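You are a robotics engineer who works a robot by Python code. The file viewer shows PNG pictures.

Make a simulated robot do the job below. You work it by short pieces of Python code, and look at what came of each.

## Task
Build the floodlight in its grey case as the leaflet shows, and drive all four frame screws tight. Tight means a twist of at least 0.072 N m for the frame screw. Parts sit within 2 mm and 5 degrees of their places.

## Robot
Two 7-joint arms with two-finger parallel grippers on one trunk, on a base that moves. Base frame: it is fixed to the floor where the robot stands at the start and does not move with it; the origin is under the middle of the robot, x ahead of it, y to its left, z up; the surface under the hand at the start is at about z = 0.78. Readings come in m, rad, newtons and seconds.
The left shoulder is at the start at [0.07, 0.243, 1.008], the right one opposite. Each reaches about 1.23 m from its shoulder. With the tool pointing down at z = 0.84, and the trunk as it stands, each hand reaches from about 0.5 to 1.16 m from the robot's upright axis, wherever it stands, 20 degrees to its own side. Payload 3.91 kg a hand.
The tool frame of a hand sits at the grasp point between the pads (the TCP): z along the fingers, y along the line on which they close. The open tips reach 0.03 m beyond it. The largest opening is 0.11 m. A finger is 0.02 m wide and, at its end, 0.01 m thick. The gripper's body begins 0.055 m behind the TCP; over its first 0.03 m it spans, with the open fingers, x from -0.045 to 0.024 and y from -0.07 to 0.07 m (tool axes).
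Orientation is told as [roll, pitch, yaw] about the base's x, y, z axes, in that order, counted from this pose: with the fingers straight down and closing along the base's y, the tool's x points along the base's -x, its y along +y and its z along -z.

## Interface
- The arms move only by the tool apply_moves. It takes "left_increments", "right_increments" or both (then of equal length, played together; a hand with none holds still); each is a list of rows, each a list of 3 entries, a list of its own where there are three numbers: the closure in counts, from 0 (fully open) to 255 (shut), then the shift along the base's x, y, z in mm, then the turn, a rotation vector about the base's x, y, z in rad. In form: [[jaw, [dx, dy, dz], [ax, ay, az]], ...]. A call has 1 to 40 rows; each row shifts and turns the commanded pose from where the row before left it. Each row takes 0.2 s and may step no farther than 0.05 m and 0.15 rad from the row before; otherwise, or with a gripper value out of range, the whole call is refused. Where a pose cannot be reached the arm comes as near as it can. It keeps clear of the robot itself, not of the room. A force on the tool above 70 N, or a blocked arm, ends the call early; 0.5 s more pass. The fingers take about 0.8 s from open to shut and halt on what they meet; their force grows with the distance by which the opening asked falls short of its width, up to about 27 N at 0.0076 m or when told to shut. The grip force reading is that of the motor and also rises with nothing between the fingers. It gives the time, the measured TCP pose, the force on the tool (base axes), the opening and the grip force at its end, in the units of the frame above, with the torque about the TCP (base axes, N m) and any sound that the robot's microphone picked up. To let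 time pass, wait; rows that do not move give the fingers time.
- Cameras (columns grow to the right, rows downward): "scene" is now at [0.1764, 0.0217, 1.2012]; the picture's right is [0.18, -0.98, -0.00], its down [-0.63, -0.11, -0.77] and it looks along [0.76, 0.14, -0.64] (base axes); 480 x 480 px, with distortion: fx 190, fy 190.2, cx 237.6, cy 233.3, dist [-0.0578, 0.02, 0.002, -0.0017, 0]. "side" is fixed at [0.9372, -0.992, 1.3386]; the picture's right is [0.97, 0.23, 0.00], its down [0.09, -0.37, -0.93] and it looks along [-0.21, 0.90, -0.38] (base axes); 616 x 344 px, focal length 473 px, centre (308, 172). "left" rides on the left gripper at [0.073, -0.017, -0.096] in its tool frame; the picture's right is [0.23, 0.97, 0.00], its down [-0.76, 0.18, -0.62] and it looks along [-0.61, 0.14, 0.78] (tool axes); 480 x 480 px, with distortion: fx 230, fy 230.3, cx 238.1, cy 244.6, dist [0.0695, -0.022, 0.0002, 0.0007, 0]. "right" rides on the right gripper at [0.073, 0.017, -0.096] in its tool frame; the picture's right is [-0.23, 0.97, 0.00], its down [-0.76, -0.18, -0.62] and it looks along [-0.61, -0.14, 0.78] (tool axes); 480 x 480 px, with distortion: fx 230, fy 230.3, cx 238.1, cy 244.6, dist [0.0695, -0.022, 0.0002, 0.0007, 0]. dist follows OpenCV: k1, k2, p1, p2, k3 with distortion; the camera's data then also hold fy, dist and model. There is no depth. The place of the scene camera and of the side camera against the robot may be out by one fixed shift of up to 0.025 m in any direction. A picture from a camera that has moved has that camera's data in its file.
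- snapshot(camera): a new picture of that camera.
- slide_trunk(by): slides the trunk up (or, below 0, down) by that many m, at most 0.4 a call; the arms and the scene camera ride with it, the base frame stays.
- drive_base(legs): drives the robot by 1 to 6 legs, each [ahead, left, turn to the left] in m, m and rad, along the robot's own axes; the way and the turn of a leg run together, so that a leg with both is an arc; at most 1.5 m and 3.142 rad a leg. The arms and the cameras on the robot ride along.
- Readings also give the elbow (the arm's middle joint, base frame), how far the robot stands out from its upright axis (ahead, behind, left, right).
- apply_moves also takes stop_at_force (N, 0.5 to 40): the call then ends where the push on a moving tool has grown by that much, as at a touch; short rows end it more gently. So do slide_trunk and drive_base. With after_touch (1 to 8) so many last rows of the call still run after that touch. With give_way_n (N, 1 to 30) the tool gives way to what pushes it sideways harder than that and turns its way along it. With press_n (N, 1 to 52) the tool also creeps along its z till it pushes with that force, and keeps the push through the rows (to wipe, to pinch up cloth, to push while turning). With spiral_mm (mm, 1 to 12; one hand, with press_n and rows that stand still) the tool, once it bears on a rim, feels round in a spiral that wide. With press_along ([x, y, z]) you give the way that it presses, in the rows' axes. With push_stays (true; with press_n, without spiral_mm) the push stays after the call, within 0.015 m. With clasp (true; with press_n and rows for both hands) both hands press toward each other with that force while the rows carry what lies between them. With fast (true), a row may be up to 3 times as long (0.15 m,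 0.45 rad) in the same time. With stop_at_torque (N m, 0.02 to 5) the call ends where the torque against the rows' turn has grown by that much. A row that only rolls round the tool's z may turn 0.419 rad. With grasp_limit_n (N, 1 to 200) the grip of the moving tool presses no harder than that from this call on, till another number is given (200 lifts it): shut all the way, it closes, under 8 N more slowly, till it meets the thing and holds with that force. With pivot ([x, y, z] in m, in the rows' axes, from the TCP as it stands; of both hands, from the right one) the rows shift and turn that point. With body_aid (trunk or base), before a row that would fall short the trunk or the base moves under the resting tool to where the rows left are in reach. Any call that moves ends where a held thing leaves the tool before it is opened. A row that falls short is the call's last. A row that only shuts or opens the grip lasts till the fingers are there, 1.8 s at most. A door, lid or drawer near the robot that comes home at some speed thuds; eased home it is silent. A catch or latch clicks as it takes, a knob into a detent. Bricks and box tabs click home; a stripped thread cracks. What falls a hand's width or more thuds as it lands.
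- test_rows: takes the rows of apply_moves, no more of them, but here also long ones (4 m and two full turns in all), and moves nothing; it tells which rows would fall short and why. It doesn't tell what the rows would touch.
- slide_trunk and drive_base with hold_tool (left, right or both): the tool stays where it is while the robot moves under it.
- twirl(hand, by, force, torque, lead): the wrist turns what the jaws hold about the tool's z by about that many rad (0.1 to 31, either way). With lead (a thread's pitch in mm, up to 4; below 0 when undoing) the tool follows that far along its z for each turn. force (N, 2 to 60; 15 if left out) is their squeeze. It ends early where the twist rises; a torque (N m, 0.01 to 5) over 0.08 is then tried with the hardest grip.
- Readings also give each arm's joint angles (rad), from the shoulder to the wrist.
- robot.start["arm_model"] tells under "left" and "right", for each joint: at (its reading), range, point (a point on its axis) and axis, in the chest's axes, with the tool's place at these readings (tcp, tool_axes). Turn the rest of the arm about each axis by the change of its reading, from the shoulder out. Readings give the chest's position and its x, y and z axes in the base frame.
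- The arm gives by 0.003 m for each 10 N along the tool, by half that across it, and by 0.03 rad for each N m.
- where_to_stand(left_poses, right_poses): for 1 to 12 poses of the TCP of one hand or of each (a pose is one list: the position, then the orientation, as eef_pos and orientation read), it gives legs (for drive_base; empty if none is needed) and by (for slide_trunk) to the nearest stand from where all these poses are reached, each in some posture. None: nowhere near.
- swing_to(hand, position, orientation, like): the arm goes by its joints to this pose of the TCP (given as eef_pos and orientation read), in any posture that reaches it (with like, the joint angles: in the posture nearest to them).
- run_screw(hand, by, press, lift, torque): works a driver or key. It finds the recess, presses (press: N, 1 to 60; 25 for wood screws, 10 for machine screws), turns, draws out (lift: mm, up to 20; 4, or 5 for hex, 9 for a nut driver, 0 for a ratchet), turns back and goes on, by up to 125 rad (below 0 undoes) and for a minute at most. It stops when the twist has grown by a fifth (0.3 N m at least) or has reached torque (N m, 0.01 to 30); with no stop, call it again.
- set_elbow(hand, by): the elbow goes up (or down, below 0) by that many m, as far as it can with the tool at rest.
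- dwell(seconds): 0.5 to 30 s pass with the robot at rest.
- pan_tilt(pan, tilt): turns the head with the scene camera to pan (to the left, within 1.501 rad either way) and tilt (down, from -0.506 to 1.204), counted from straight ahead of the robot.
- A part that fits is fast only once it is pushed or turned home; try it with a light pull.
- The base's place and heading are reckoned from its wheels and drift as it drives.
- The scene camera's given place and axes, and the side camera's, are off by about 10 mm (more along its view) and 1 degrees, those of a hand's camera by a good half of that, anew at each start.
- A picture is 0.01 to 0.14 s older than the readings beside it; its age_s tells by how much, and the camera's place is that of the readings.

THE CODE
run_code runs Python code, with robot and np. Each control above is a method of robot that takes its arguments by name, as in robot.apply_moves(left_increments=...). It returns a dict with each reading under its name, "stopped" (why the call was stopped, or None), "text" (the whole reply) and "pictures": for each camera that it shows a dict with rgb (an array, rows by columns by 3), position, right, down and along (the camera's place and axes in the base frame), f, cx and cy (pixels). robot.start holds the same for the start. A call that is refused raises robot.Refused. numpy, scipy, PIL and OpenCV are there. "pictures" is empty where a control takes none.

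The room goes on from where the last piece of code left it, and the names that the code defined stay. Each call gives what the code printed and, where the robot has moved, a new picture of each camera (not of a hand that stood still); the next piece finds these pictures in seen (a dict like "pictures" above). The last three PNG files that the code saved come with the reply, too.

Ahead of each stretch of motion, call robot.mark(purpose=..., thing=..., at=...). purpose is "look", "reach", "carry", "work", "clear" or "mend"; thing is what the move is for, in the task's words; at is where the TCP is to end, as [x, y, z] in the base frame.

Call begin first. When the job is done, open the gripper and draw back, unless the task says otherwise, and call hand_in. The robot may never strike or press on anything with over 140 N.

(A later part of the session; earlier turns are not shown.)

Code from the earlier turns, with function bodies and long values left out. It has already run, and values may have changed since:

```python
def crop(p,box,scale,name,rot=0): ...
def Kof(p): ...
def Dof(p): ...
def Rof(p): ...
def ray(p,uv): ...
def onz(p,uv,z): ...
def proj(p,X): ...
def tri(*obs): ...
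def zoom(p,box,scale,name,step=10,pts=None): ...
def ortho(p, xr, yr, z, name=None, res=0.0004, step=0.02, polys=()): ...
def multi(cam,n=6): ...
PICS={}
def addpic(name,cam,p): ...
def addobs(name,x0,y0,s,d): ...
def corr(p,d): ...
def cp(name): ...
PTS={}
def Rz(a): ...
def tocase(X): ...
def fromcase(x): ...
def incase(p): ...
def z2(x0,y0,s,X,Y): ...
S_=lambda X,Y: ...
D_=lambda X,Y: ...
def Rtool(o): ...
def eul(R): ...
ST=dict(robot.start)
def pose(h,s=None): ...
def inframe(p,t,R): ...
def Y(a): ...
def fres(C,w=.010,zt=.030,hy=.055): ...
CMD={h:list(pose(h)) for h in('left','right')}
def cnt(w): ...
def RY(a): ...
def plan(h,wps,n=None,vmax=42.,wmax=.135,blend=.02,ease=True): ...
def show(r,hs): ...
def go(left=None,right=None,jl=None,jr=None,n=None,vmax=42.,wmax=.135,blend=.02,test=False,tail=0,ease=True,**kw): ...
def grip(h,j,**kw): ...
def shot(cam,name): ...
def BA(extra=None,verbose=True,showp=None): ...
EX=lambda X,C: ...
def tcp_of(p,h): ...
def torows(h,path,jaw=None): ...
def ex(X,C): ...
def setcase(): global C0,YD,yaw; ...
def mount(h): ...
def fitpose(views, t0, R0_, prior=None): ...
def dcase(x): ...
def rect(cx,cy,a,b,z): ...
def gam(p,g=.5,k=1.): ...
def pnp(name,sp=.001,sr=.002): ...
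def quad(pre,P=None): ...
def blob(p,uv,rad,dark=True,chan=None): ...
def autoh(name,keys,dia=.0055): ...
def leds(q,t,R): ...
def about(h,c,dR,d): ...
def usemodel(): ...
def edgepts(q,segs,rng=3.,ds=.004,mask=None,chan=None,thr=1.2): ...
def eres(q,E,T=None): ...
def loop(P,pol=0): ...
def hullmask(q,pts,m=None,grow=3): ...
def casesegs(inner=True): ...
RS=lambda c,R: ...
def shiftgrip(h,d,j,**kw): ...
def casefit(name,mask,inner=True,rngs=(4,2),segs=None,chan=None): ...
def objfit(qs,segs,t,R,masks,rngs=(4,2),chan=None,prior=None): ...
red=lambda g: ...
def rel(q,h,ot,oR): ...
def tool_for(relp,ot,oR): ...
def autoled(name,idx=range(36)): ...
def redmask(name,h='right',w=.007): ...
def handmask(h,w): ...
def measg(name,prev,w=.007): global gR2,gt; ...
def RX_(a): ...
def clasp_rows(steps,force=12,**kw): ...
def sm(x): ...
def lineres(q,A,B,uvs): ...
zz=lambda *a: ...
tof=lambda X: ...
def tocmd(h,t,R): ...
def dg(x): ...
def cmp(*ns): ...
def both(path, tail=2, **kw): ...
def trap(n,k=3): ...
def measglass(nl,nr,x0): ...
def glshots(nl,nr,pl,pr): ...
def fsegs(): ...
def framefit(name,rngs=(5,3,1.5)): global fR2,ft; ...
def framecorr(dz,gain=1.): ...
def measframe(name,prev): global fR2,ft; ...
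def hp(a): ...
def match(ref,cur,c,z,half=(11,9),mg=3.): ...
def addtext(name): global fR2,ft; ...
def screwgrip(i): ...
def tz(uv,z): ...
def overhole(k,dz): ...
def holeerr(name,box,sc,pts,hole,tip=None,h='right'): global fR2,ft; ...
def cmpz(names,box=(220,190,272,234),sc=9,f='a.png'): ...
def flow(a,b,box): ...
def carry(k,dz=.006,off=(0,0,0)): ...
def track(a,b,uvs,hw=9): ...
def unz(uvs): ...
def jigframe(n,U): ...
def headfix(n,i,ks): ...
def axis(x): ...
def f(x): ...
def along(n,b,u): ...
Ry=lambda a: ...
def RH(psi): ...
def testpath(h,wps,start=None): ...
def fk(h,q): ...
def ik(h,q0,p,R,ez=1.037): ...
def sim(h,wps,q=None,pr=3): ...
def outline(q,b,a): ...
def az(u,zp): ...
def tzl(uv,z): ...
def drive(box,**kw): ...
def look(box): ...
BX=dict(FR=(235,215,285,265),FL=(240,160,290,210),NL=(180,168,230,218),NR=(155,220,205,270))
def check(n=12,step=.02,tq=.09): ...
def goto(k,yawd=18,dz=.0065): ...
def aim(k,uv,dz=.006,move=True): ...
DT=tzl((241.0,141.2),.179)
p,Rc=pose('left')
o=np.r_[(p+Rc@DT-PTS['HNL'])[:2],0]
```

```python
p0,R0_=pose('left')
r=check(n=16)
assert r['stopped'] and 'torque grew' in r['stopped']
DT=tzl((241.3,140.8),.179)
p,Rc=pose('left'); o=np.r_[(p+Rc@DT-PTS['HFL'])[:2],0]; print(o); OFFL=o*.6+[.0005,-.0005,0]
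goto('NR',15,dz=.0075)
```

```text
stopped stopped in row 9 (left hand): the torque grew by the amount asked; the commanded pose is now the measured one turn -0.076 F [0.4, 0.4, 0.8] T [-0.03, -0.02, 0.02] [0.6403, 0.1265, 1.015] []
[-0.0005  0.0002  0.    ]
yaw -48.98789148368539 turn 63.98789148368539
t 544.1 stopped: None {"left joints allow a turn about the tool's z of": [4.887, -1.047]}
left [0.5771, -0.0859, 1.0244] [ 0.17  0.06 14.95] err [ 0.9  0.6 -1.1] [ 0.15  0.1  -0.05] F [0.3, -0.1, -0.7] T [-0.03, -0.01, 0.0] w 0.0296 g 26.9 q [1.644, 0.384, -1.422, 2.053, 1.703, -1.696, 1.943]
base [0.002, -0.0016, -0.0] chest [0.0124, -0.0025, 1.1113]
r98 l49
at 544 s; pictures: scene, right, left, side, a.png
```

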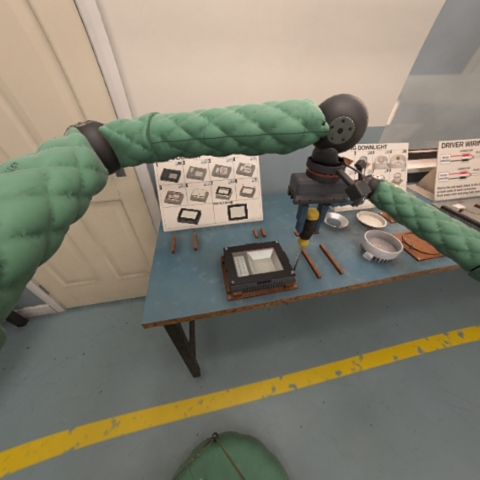

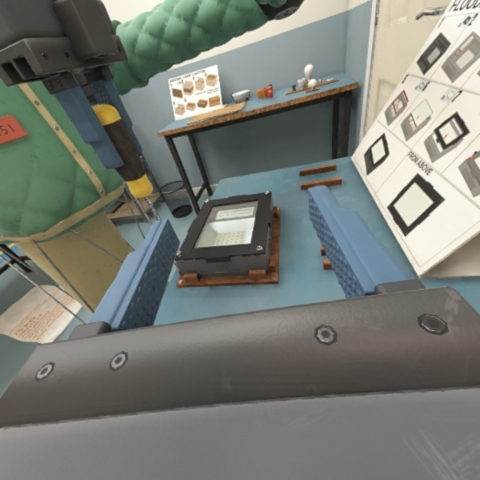

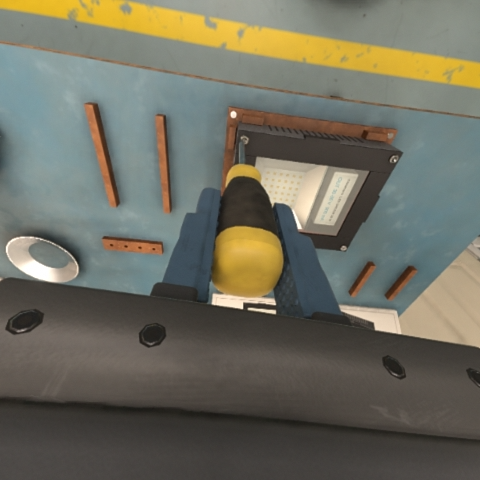

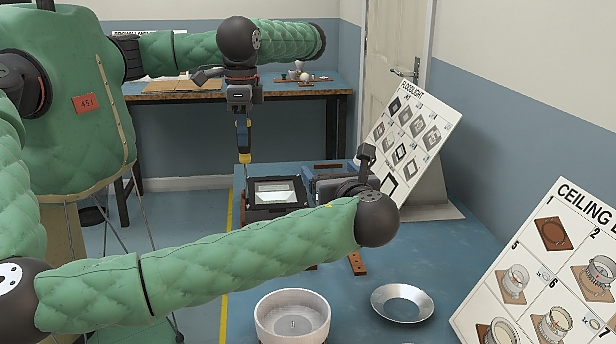

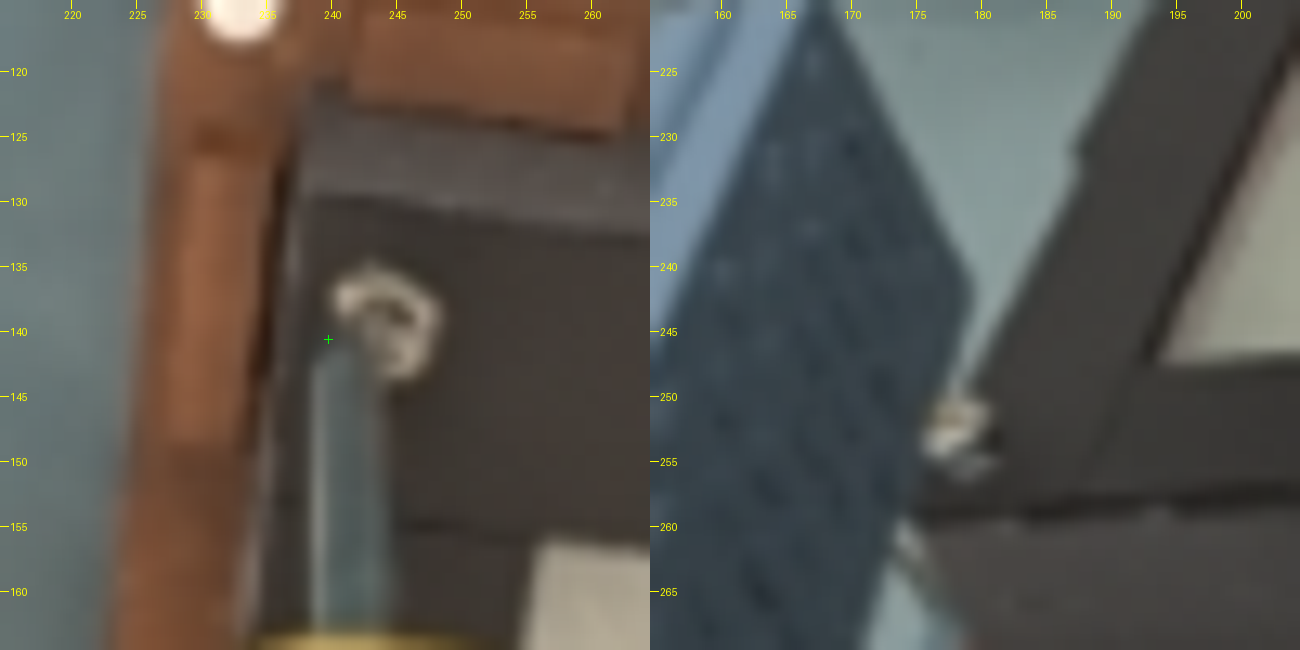

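```python
DT=tzl((241.0,141.0),.179)
aim('NR',(244.1,139.5),dz=.005)
```

```text
move [-1.8045  2.8924  0.    ]
t 544.8 stopped: None {"left joints allow a turn about the tool's z of": [4.887, -1.047]}
left [0.5744, -0.0851, 1.0247] [ 0.17  0.06 14.84] err [ 0.  -1.5 -0.8] [ 0.15  0.1  -0.16] F [-0.3, -1.1, -0.6] T [0.04, 0.0, -0.01] w 0.0296 g 27.1 q [1.644, 0.387, -1.422, 2.059, 1.705, -1.696, 1.944]
base [0.002, -0.0016, -0.0] chest [0.0122, -0.0026, 1.1113]
r99 l50
at 545 s; pictures: scene, right, side, a.png
```

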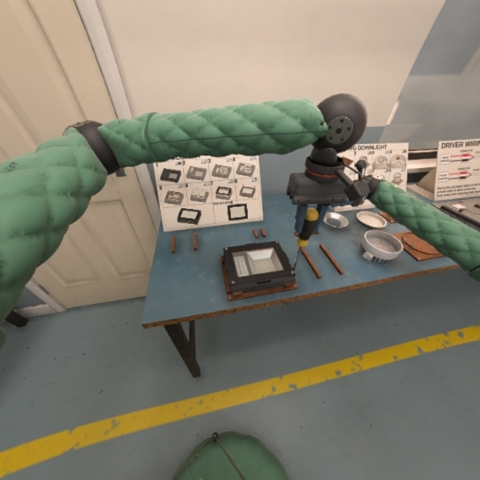

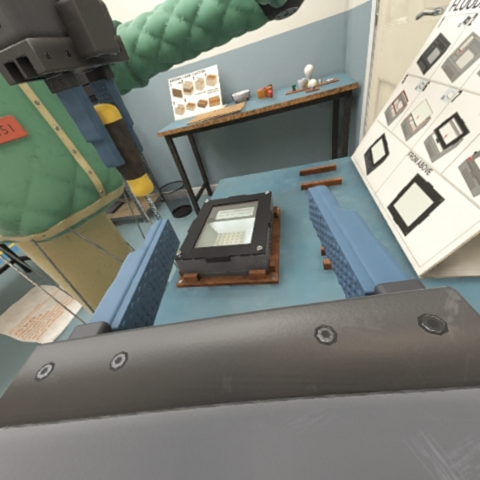

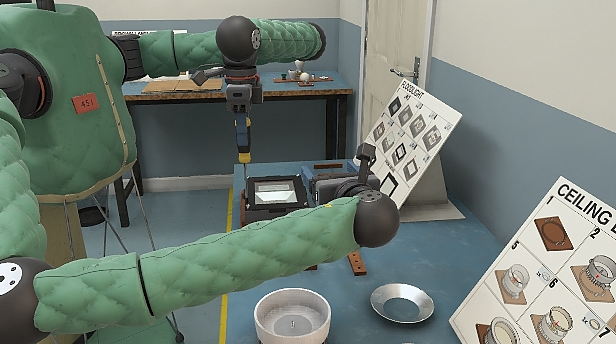

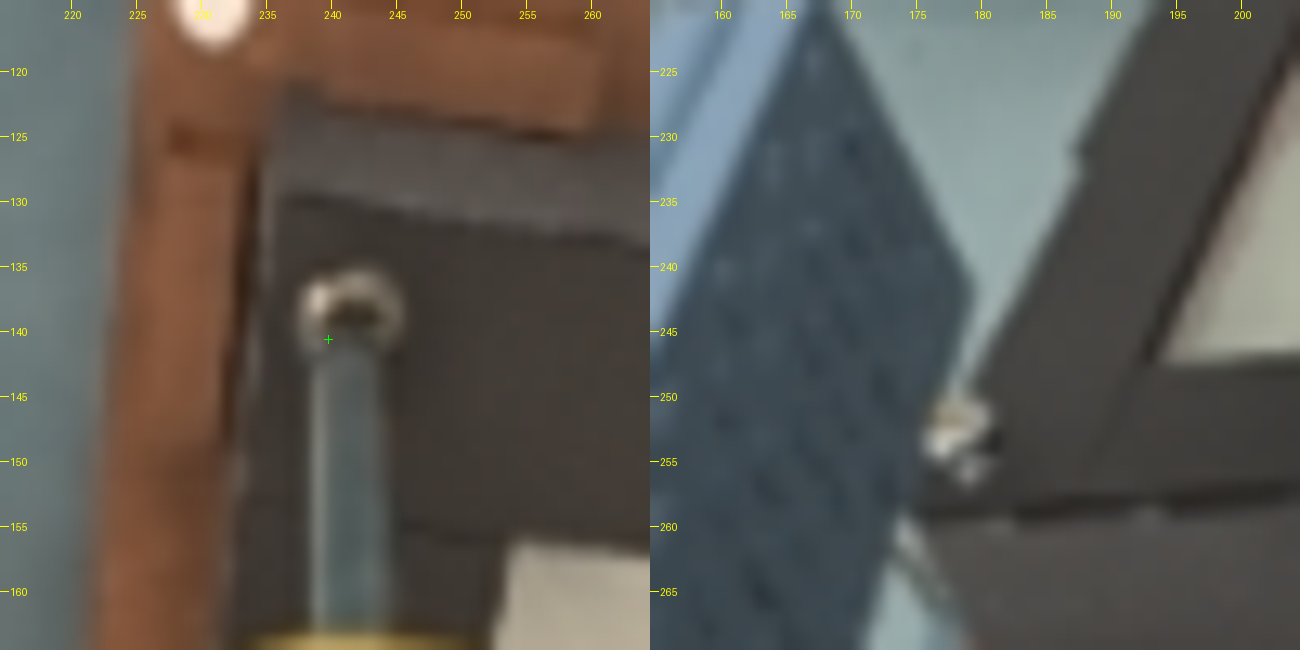

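```python
robot.mark(purpose='work',thing='frame screw (near right)',at=list(map(float,CMD['left'][0]-[0,0,.01])))
r=drive(BX['NR'])
```

```text
dt 56.3 stopped None
time: 601.1
left_eef_pos: [0.5753, -0.0844, 1.0222]
left_orientation: [-0.007, -0.004, 2.367]
left_ft_force: [0.1, -0.6, -1.7]
left_ft_torque: [0.02, 0.0, -0.02]
left_width: 0.0296
left_joint angles: [1.585, 0.377, -1.363, 2.061, 1.67, -1.758, -2.222]
turned: 7.383
r100 l51
at 601 s; pictures: scene, right, left, side, a.png
```

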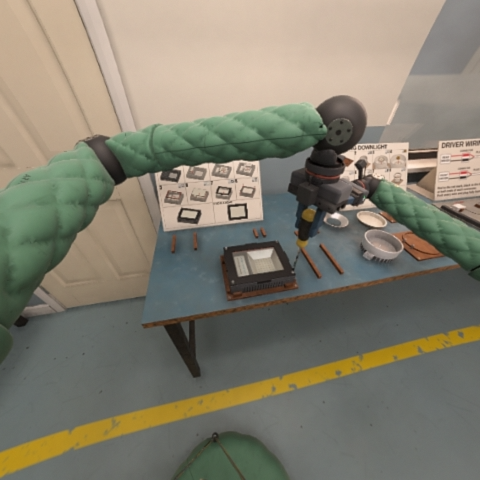

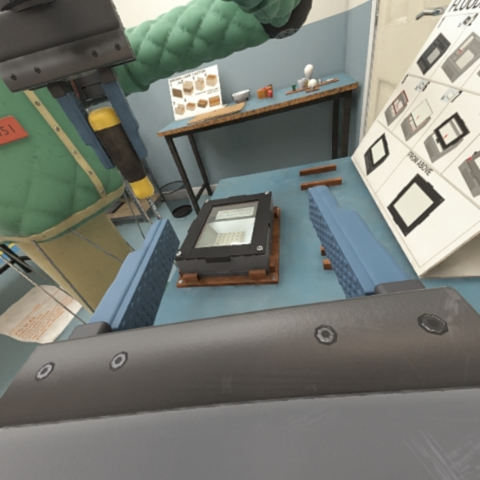

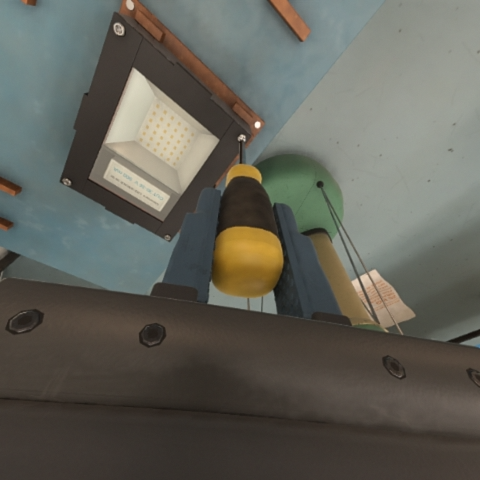

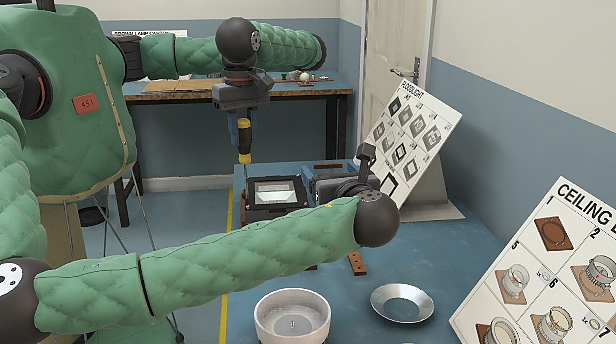

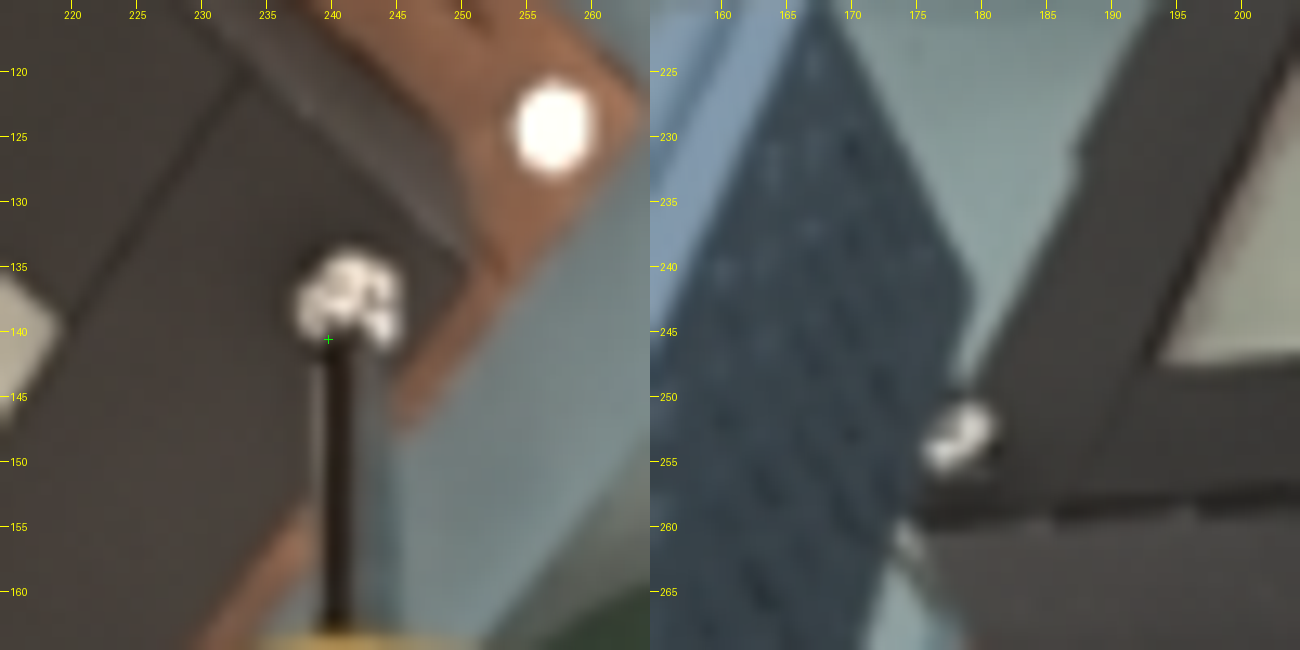

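```python
r=drive(BX['NR'])
```

```text
dt 46.0 stopped the twist has grown
time: 647.1
left_eef_pos: [0.5771, -0.0842, 1.0152]
left_orientation: [-0.007, -0.004, 3.009]
left_ft_force: [0.1, -1.1, 0.2]
left_ft_torque: [0.0, 0.01, -0.01]
left_width: 0.0296
left_joint angles: [1.599, 0.382, -1.391, 2.058, 1.679, -1.731, -1.588]
turned: 15.254
stopped: the twist has grown
r101 l52
at 647 s; pictures: scene, left, side, a.png
```

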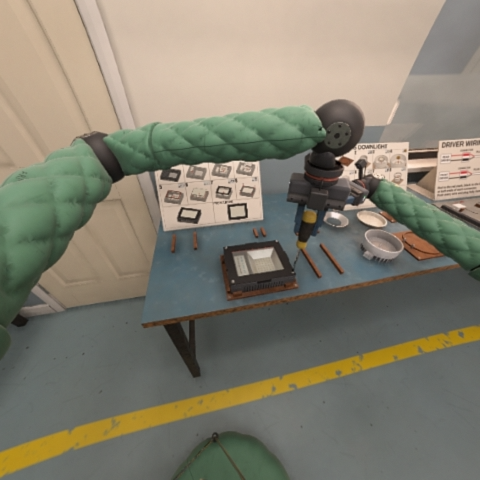

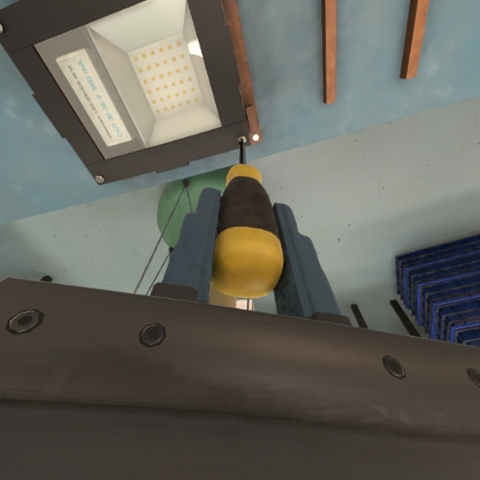

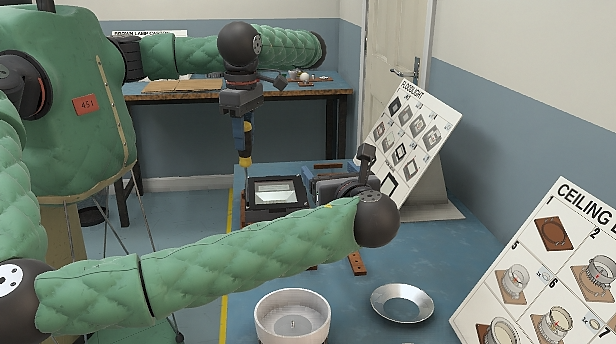

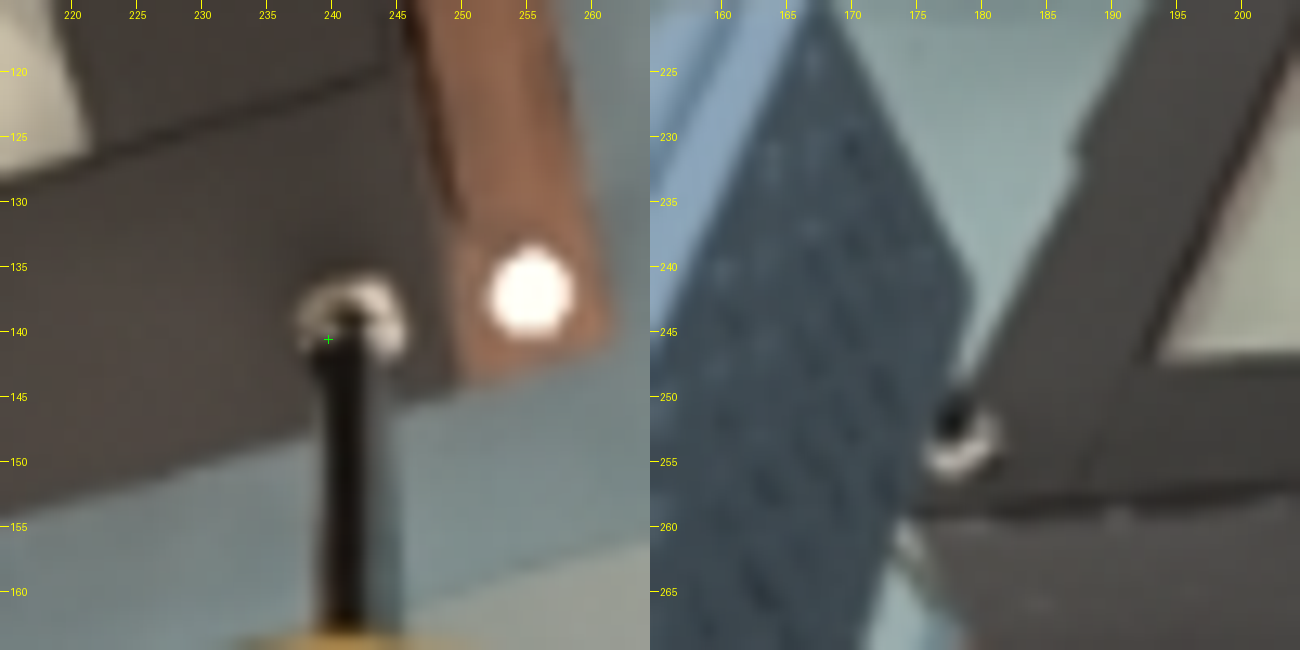

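```python
r=check(n=16)
assert r['stopped'] and 'torque grew' in r['stopped']
DT=tzl((241.4,140.3),.178); print(DT)
p,Rc=pose('left'); o=np.r_[(p+Rc@DT-PTS['HNR'])[:2],0]; print(o); OFFL=np.array([.0005,.0012,0])
goto('NL',-149.6,dz=.002)
```

```text
stopped stopped in row 8 (left hand): the torque grew by the amount asked; the commanded pose is now the measured one turn -0.073 F [-0.1, -0.6, 1.0] T [0.02, 0.05, 0.05] [0.5775, -0.0858, 1.0139] []
[-0.0003 -0.0007  0.178 ]
[-0.0006  0.0032  0.    ]
yaw 168.2204086504097 turn 42.17959134959028
t 651.6 stopped: None {"left joints allow a turn about the tool's z of": [1.92, -4.014]}
left [0.5157, 0.0804, 1.0181] [   0.23   -0.23 -149.2 ] err [ 0.1  3.  -0.9] [-0.31  0.08  0.4 ] F [-0.1, -0.6, -1.2] T [-0.01, 0.02, -0.03] w 0.0296 g 27.4 q [1.609, 0.73, -1.36, 2.344, 1.749, -1.712, -0.972]
base [0.002, -0.0016, -0.0] chest [0.0117, -0.0002, 1.1091]
r102 l53
at 652 s; pictures: scene, left, side, a.png
```

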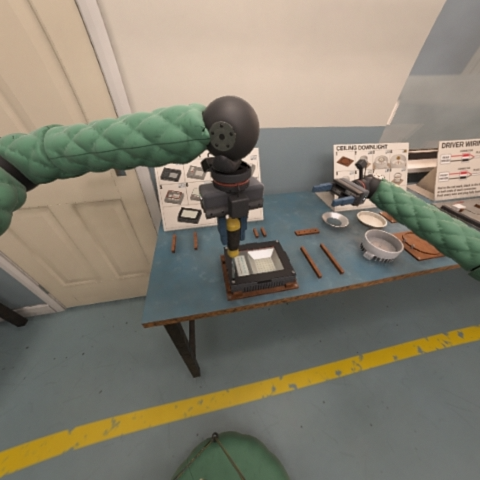

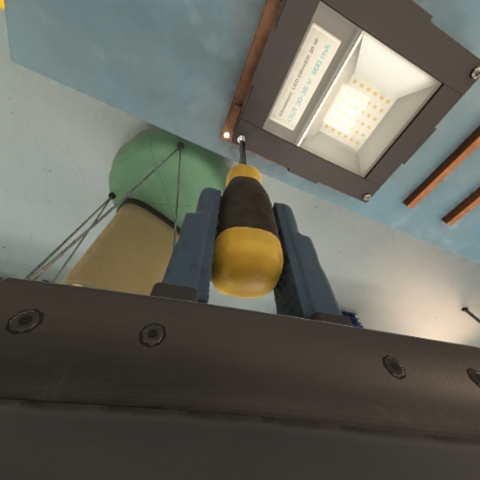

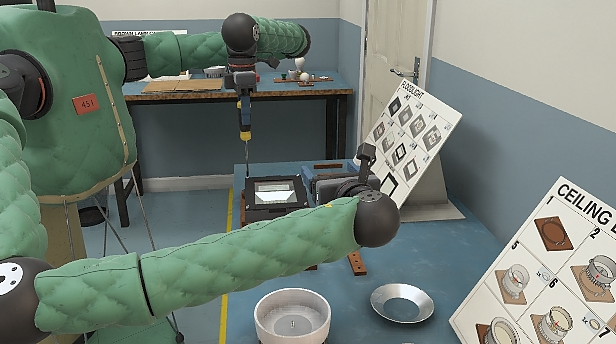

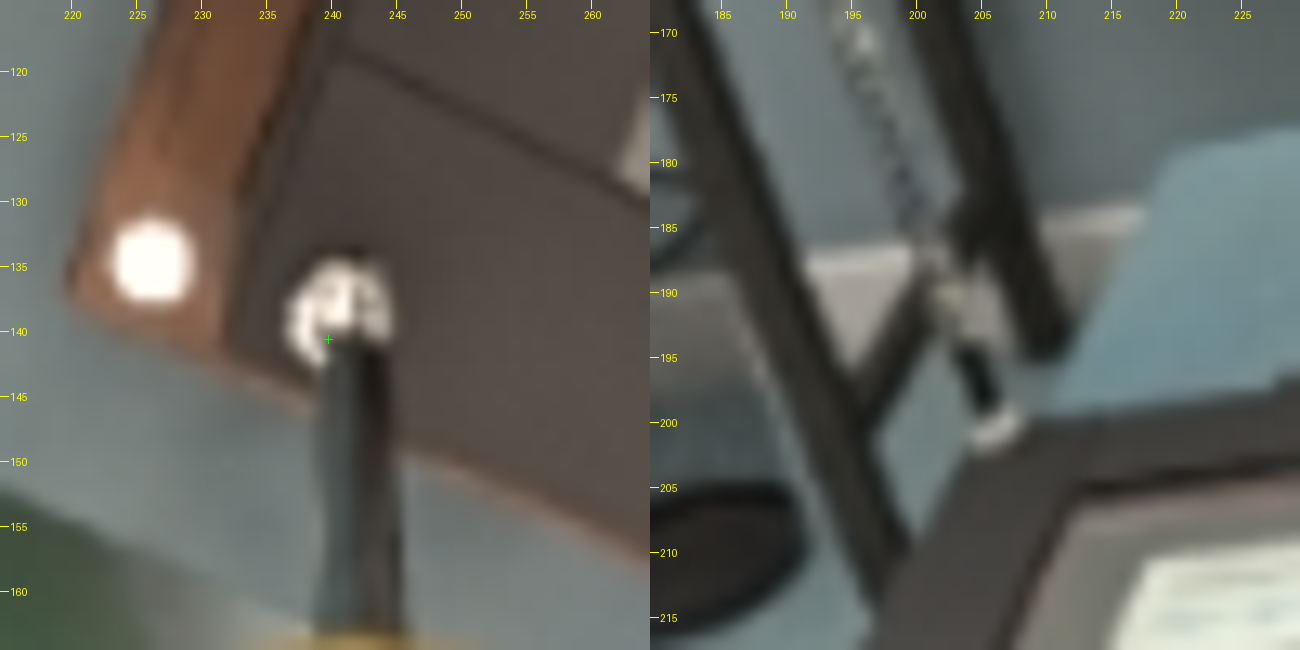

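```python
def recheck(uv,dz,n=20,tq=.1):
    p,R=pose('left'); d=tzl(uv,.178+dz)-DT; d[2]=0; d=R@d*1000; d[2]=0; print('move',d); y0=ST['left_orientation'][2]
    rows=[[255,[float(d[0]),float(d[1]),0],[0,0,0]]]+[[255,[0,0,0],[0,0,0]]]*5+[[255,[0,0,0],[0,0,-.02]]]*n
    r=robot.apply_moves(left_increments=rows,press_n=10,stop_at_torque=tq); ST.update(r); CMD['left']=list(pose('left'))
    print('stopped',r['stopped'],'turn',round(r['left_orientation'][2]-y0,3),'yaw',np.degrees(r['left_orientation'][2]),'F',r['left_ft_force'],'T',r['left_ft_torque'],r['left_eef_pos'],[l for l in r['text'].split('\n') if 'sound' in l or 'heard' in l]); return r
robot.mark(purpose='work',thing='frame screw (near left)',at=list(map(float,CMD['left'][0]-[0,0,.004])))
r=recheck((240.7,138.7),.0043); look(BX['NL'])
```

```text
move [-0.1661  0.8642  0.    ]
stopped None turn -0.399 yaw -172.05922587778622 F [-0.3, 0.2, 9.1] T [0.06, 0.08, 0.04] [0.5147, 0.0793, 1.0143] []
r103 l54
at 659 s; pictures: scene, left, side, a.png
```

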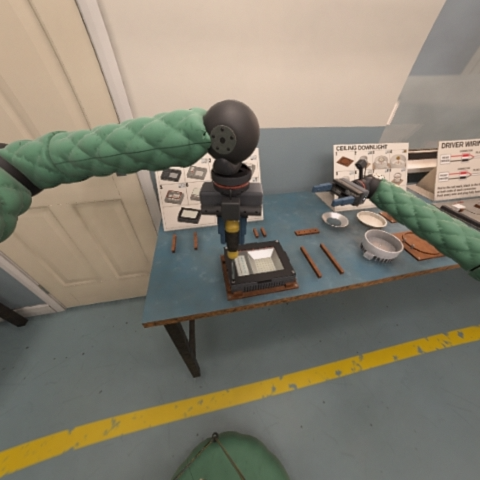

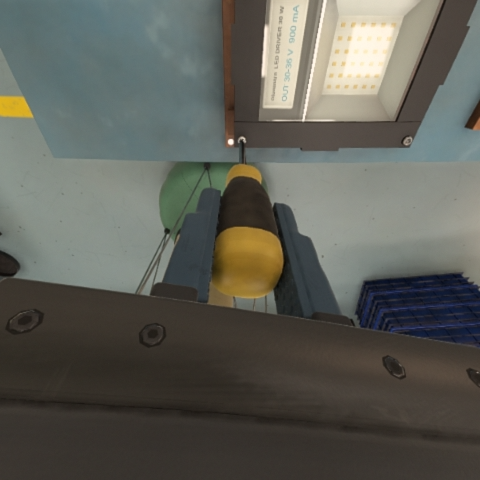

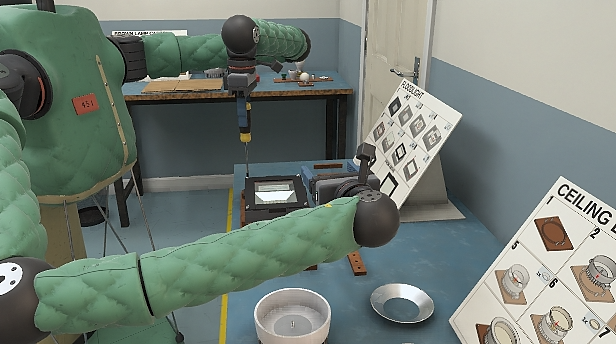

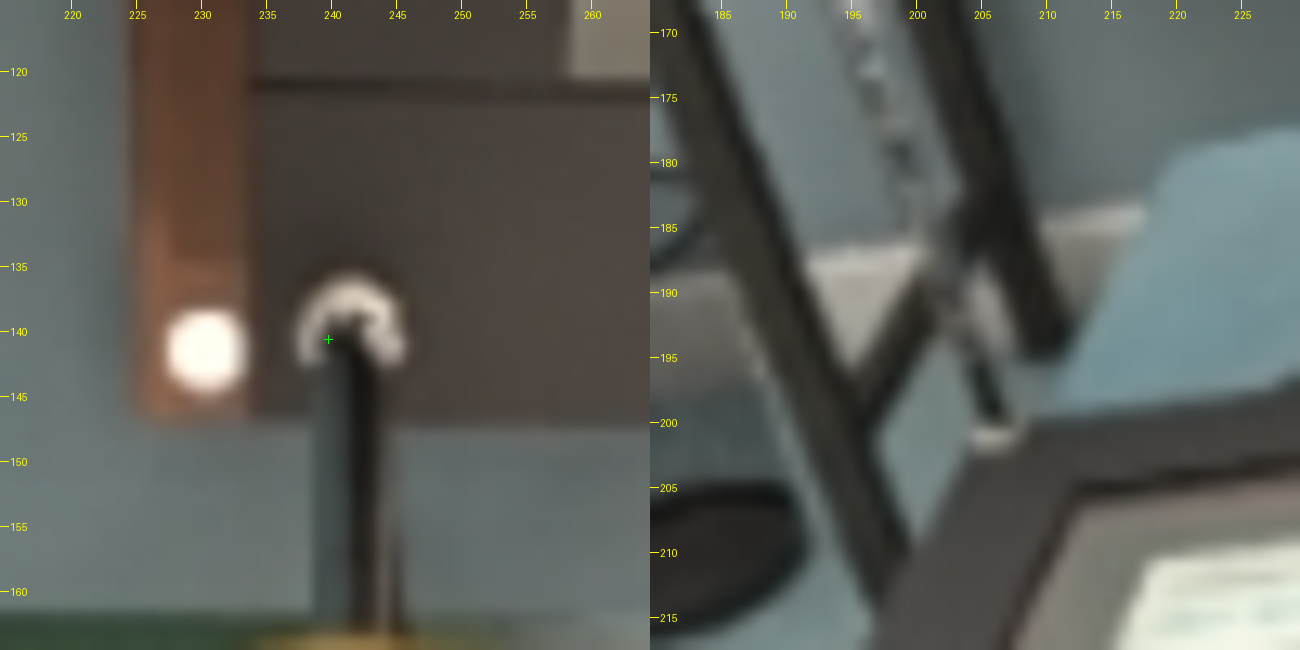

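```python
def turn(n,step,tq):
    y0=ST['left_orientation'][2]
    rows=[[255,[0,0,0],[0,0,-step]]]*n
    r=robot.apply_moves(left_increments=rows,press_n=10,stop_at_torque=tq); ST.update(r); CMD['left']=list(pose('left'))
    print('stopped',r['stopped'],'turn',round((r['left_orientation'][2]-y0+np.pi)%(2*np.pi)-np.pi,3),'yaw',np.degrees(r['left_orientation'][2]),'F',r['left_ft_force'],'T',r['left_ft_torque'],r['left_eef_pos'],'q7',r['left_joint angles'][6],[l for l in r['text'].split('\n') if 'sound' in l or 'heard' in l]); return r
r=turn(36,.035,.09); look(BX['NL'])
```

```text
stopped stopped in row 15 (left hand): the torque grew by the amount asked; the commanded pose is now the measured one turn -0.508 yaw 158.82390081026418 F [-0.8, 0.4, 1.0] T [-0.04, 0.0, 0.07] [0.5144, 0.0787, 1.0146] q7 -1.866 []
r104 l55
at 666 s; pictures: scene, left, side, a.png
```

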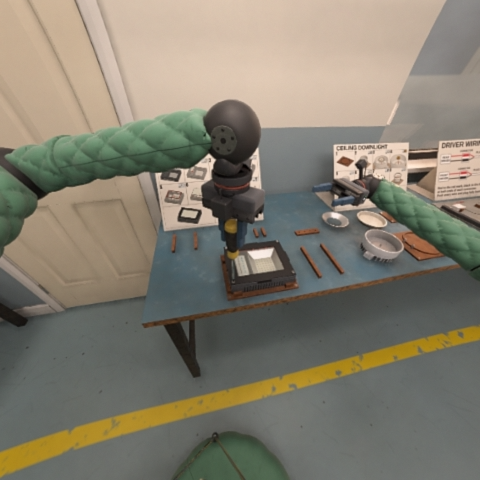

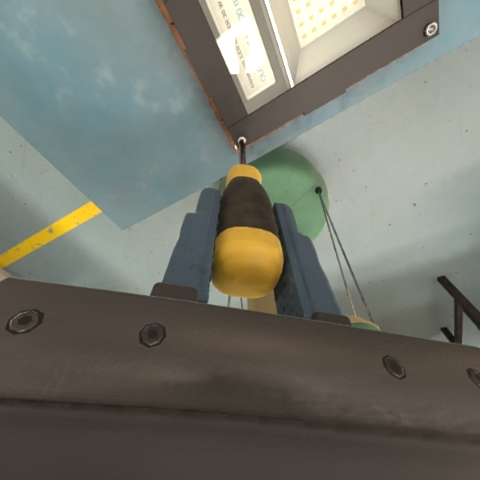

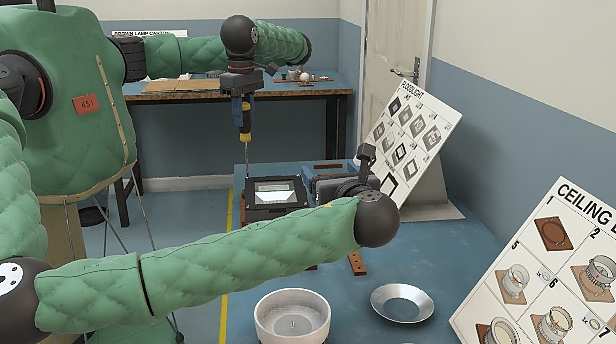

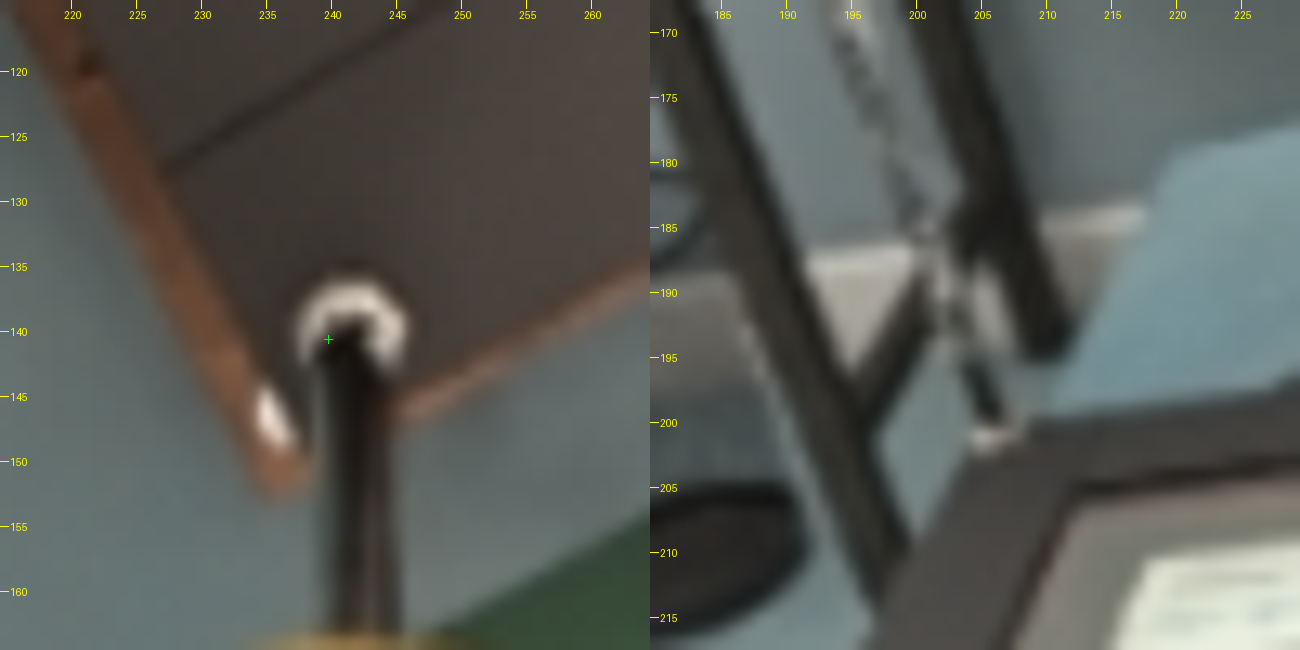

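```python
r=robot.apply_moves(left_increments=[[255,[0,0,0],[0,0,.05]]]); ST.update(r); print(r['left_ft_torque'],r['left_ft_force'],np.degrees(r['left_orientation'][2]))
r=turn(36,.025,.14)
```

```text
[-0.02, 0.0, 0.01] [0.6, 0.2, 0.7] 161.63139400640523
stopped stopped in row 5 (left hand): the torque grew by the amount asked; the commanded pose is now the measured one turn -0.074 yaw 157.39150632243712 F [-0.1, -0.6, -0.3] T [-0.01, -0.06, 0.04] [0.5142, 0.0784, 1.0146] q7 -1.888 []
at 668 s; pictures: scene, side
```

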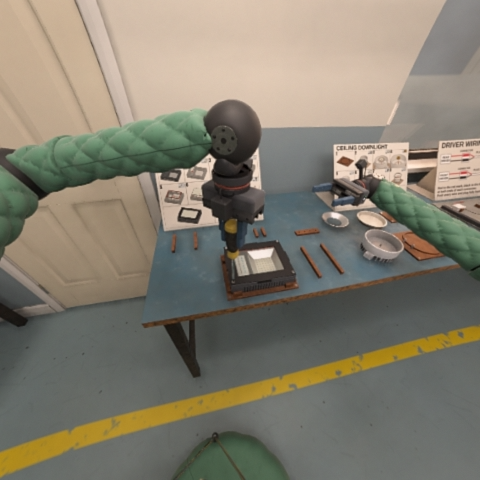

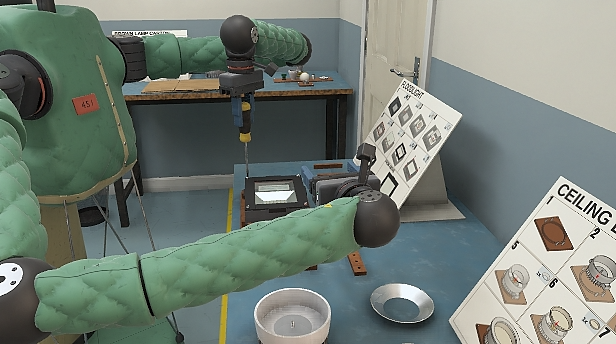

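```python
OFFL=np.array([.0,.0008,0])
goto('FL',-134,dz=.002)
```

```text
yaw 157.39150632243712 turn 68.60849367756288
t 670.8 stopped: None {"left joints allow a turn about the tool's z of": [1.92, -4.014]}
left [0.6406, 0.1253, 1.0185] [  -0.34    0.46 -133.9 ] err [ 0.1 -0.2 -0.5] [ 0.57 -0.07  0.1 ] F [-0.4, -0.7, -0.8] T [-0.03, 0.0, 0.02] w 0.0296 g 27.1 q [1.578, 0.775, -1.36, 2.107, 1.674, -1.759, -0.995]
base [0.002, -0.0016, -0.0] chest [0.0112, -0.0003, 1.1087]
r105 l56
at 671 s; pictures: scene, right, left, side, a.png
```

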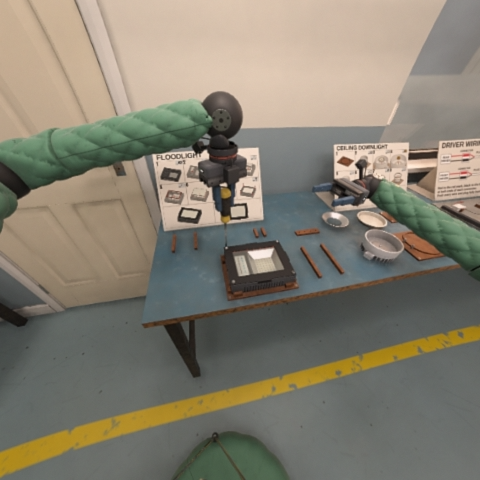

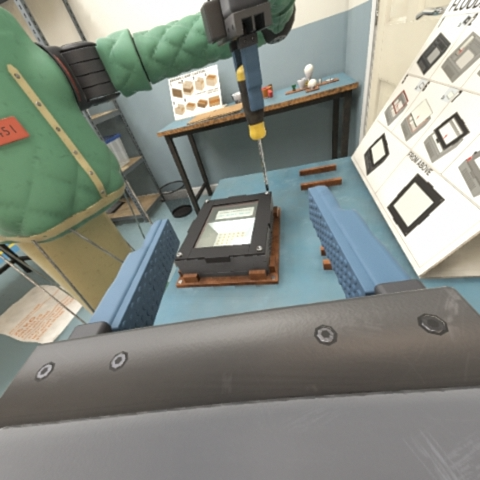

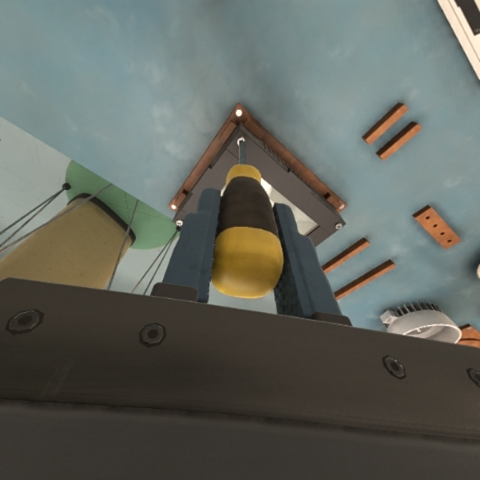

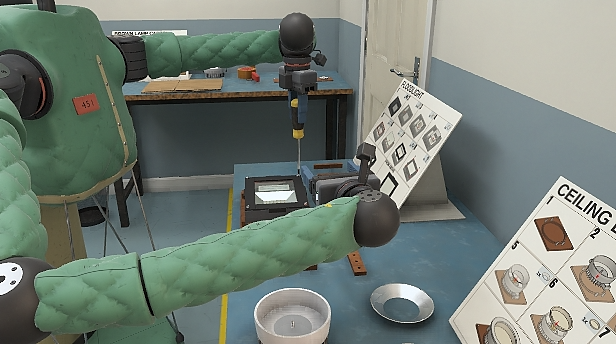

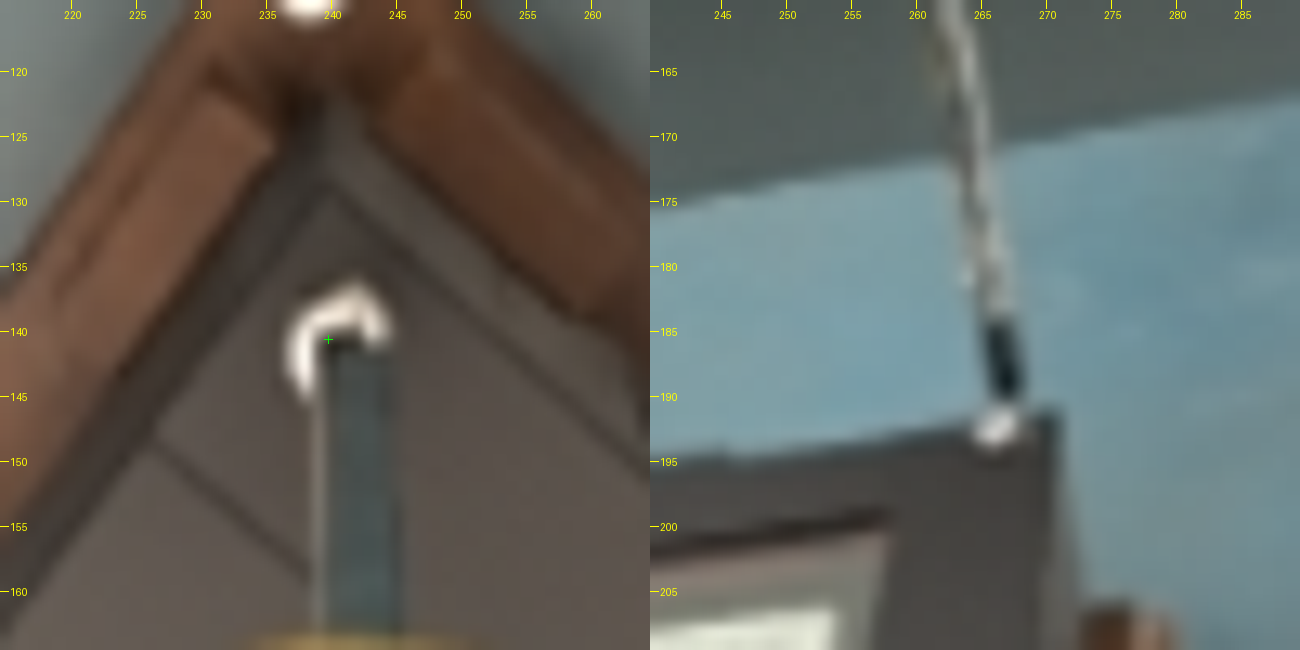

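```python
def final(k,uv,name,dz=.0043,tq=.14):
    p,R=pose('left'); d=tzl(uv,.178+dz)-DT; d[2]=0; d=R@d*1000; d[2]=0; print('move',d); y0=ST['left_orientation'][2]
    robot.mark(purpose='work',thing='frame screw (%s)'%name,at=list(map(float,CMD['left'][0]+d/1000-[0,0,.004])))
    r=robot.apply_moves(left_increments=[[255,[float(d[0]),float(d[1]),0],[0,0,0]]]); ST.update(r)
    shot('left','lx'); zoom(PICS['lx'][1],(215,115,265,165),10,'b.png',step=5)
    rows=[[255,[0,0,0],[0,0,0]]]*4+[[255,[0,0,0],[0,0,-.035]]]*36
    r=robot.apply_moves(left_increments=rows,press_n=10,stop_at_torque=tq); ST.update(r); CMD['left']=list(pose('left'))
    print('stopped',r['stopped'],'turn',round((r['left_orientation'][2]-y0+np.pi)%(2*np.pi)-np.pi,3),'yaw',np.degrees(r['left_orientation'][2]),'F',r['left_ft_force'],'T',r['left_ft_torque'],r['left_eef_pos'],'q7',r['left_joint angles'][6],[l for l in r['text'].split('\n') if 'sound' in l or 'heard' in l]); look(BX[k]); return r
r=final('FL',(240.5,141.2),'far left')
```

```text
move [-1.8183 -1.2601  0.    ]
stopped stopped in row 10 (left hand): the torque grew by the amount asked; the commanded pose is now the measured one turn -0.158 yaw -142.9529698851404 F [-0.1, 0.2, 1.8] T [0.03, 0.06, 0.05] [0.6386, 0.1238, 1.0145] q7 -1.147 []
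r106 l57
at 674 s; pictures: scene, right, left, side, b.png, a.png
```

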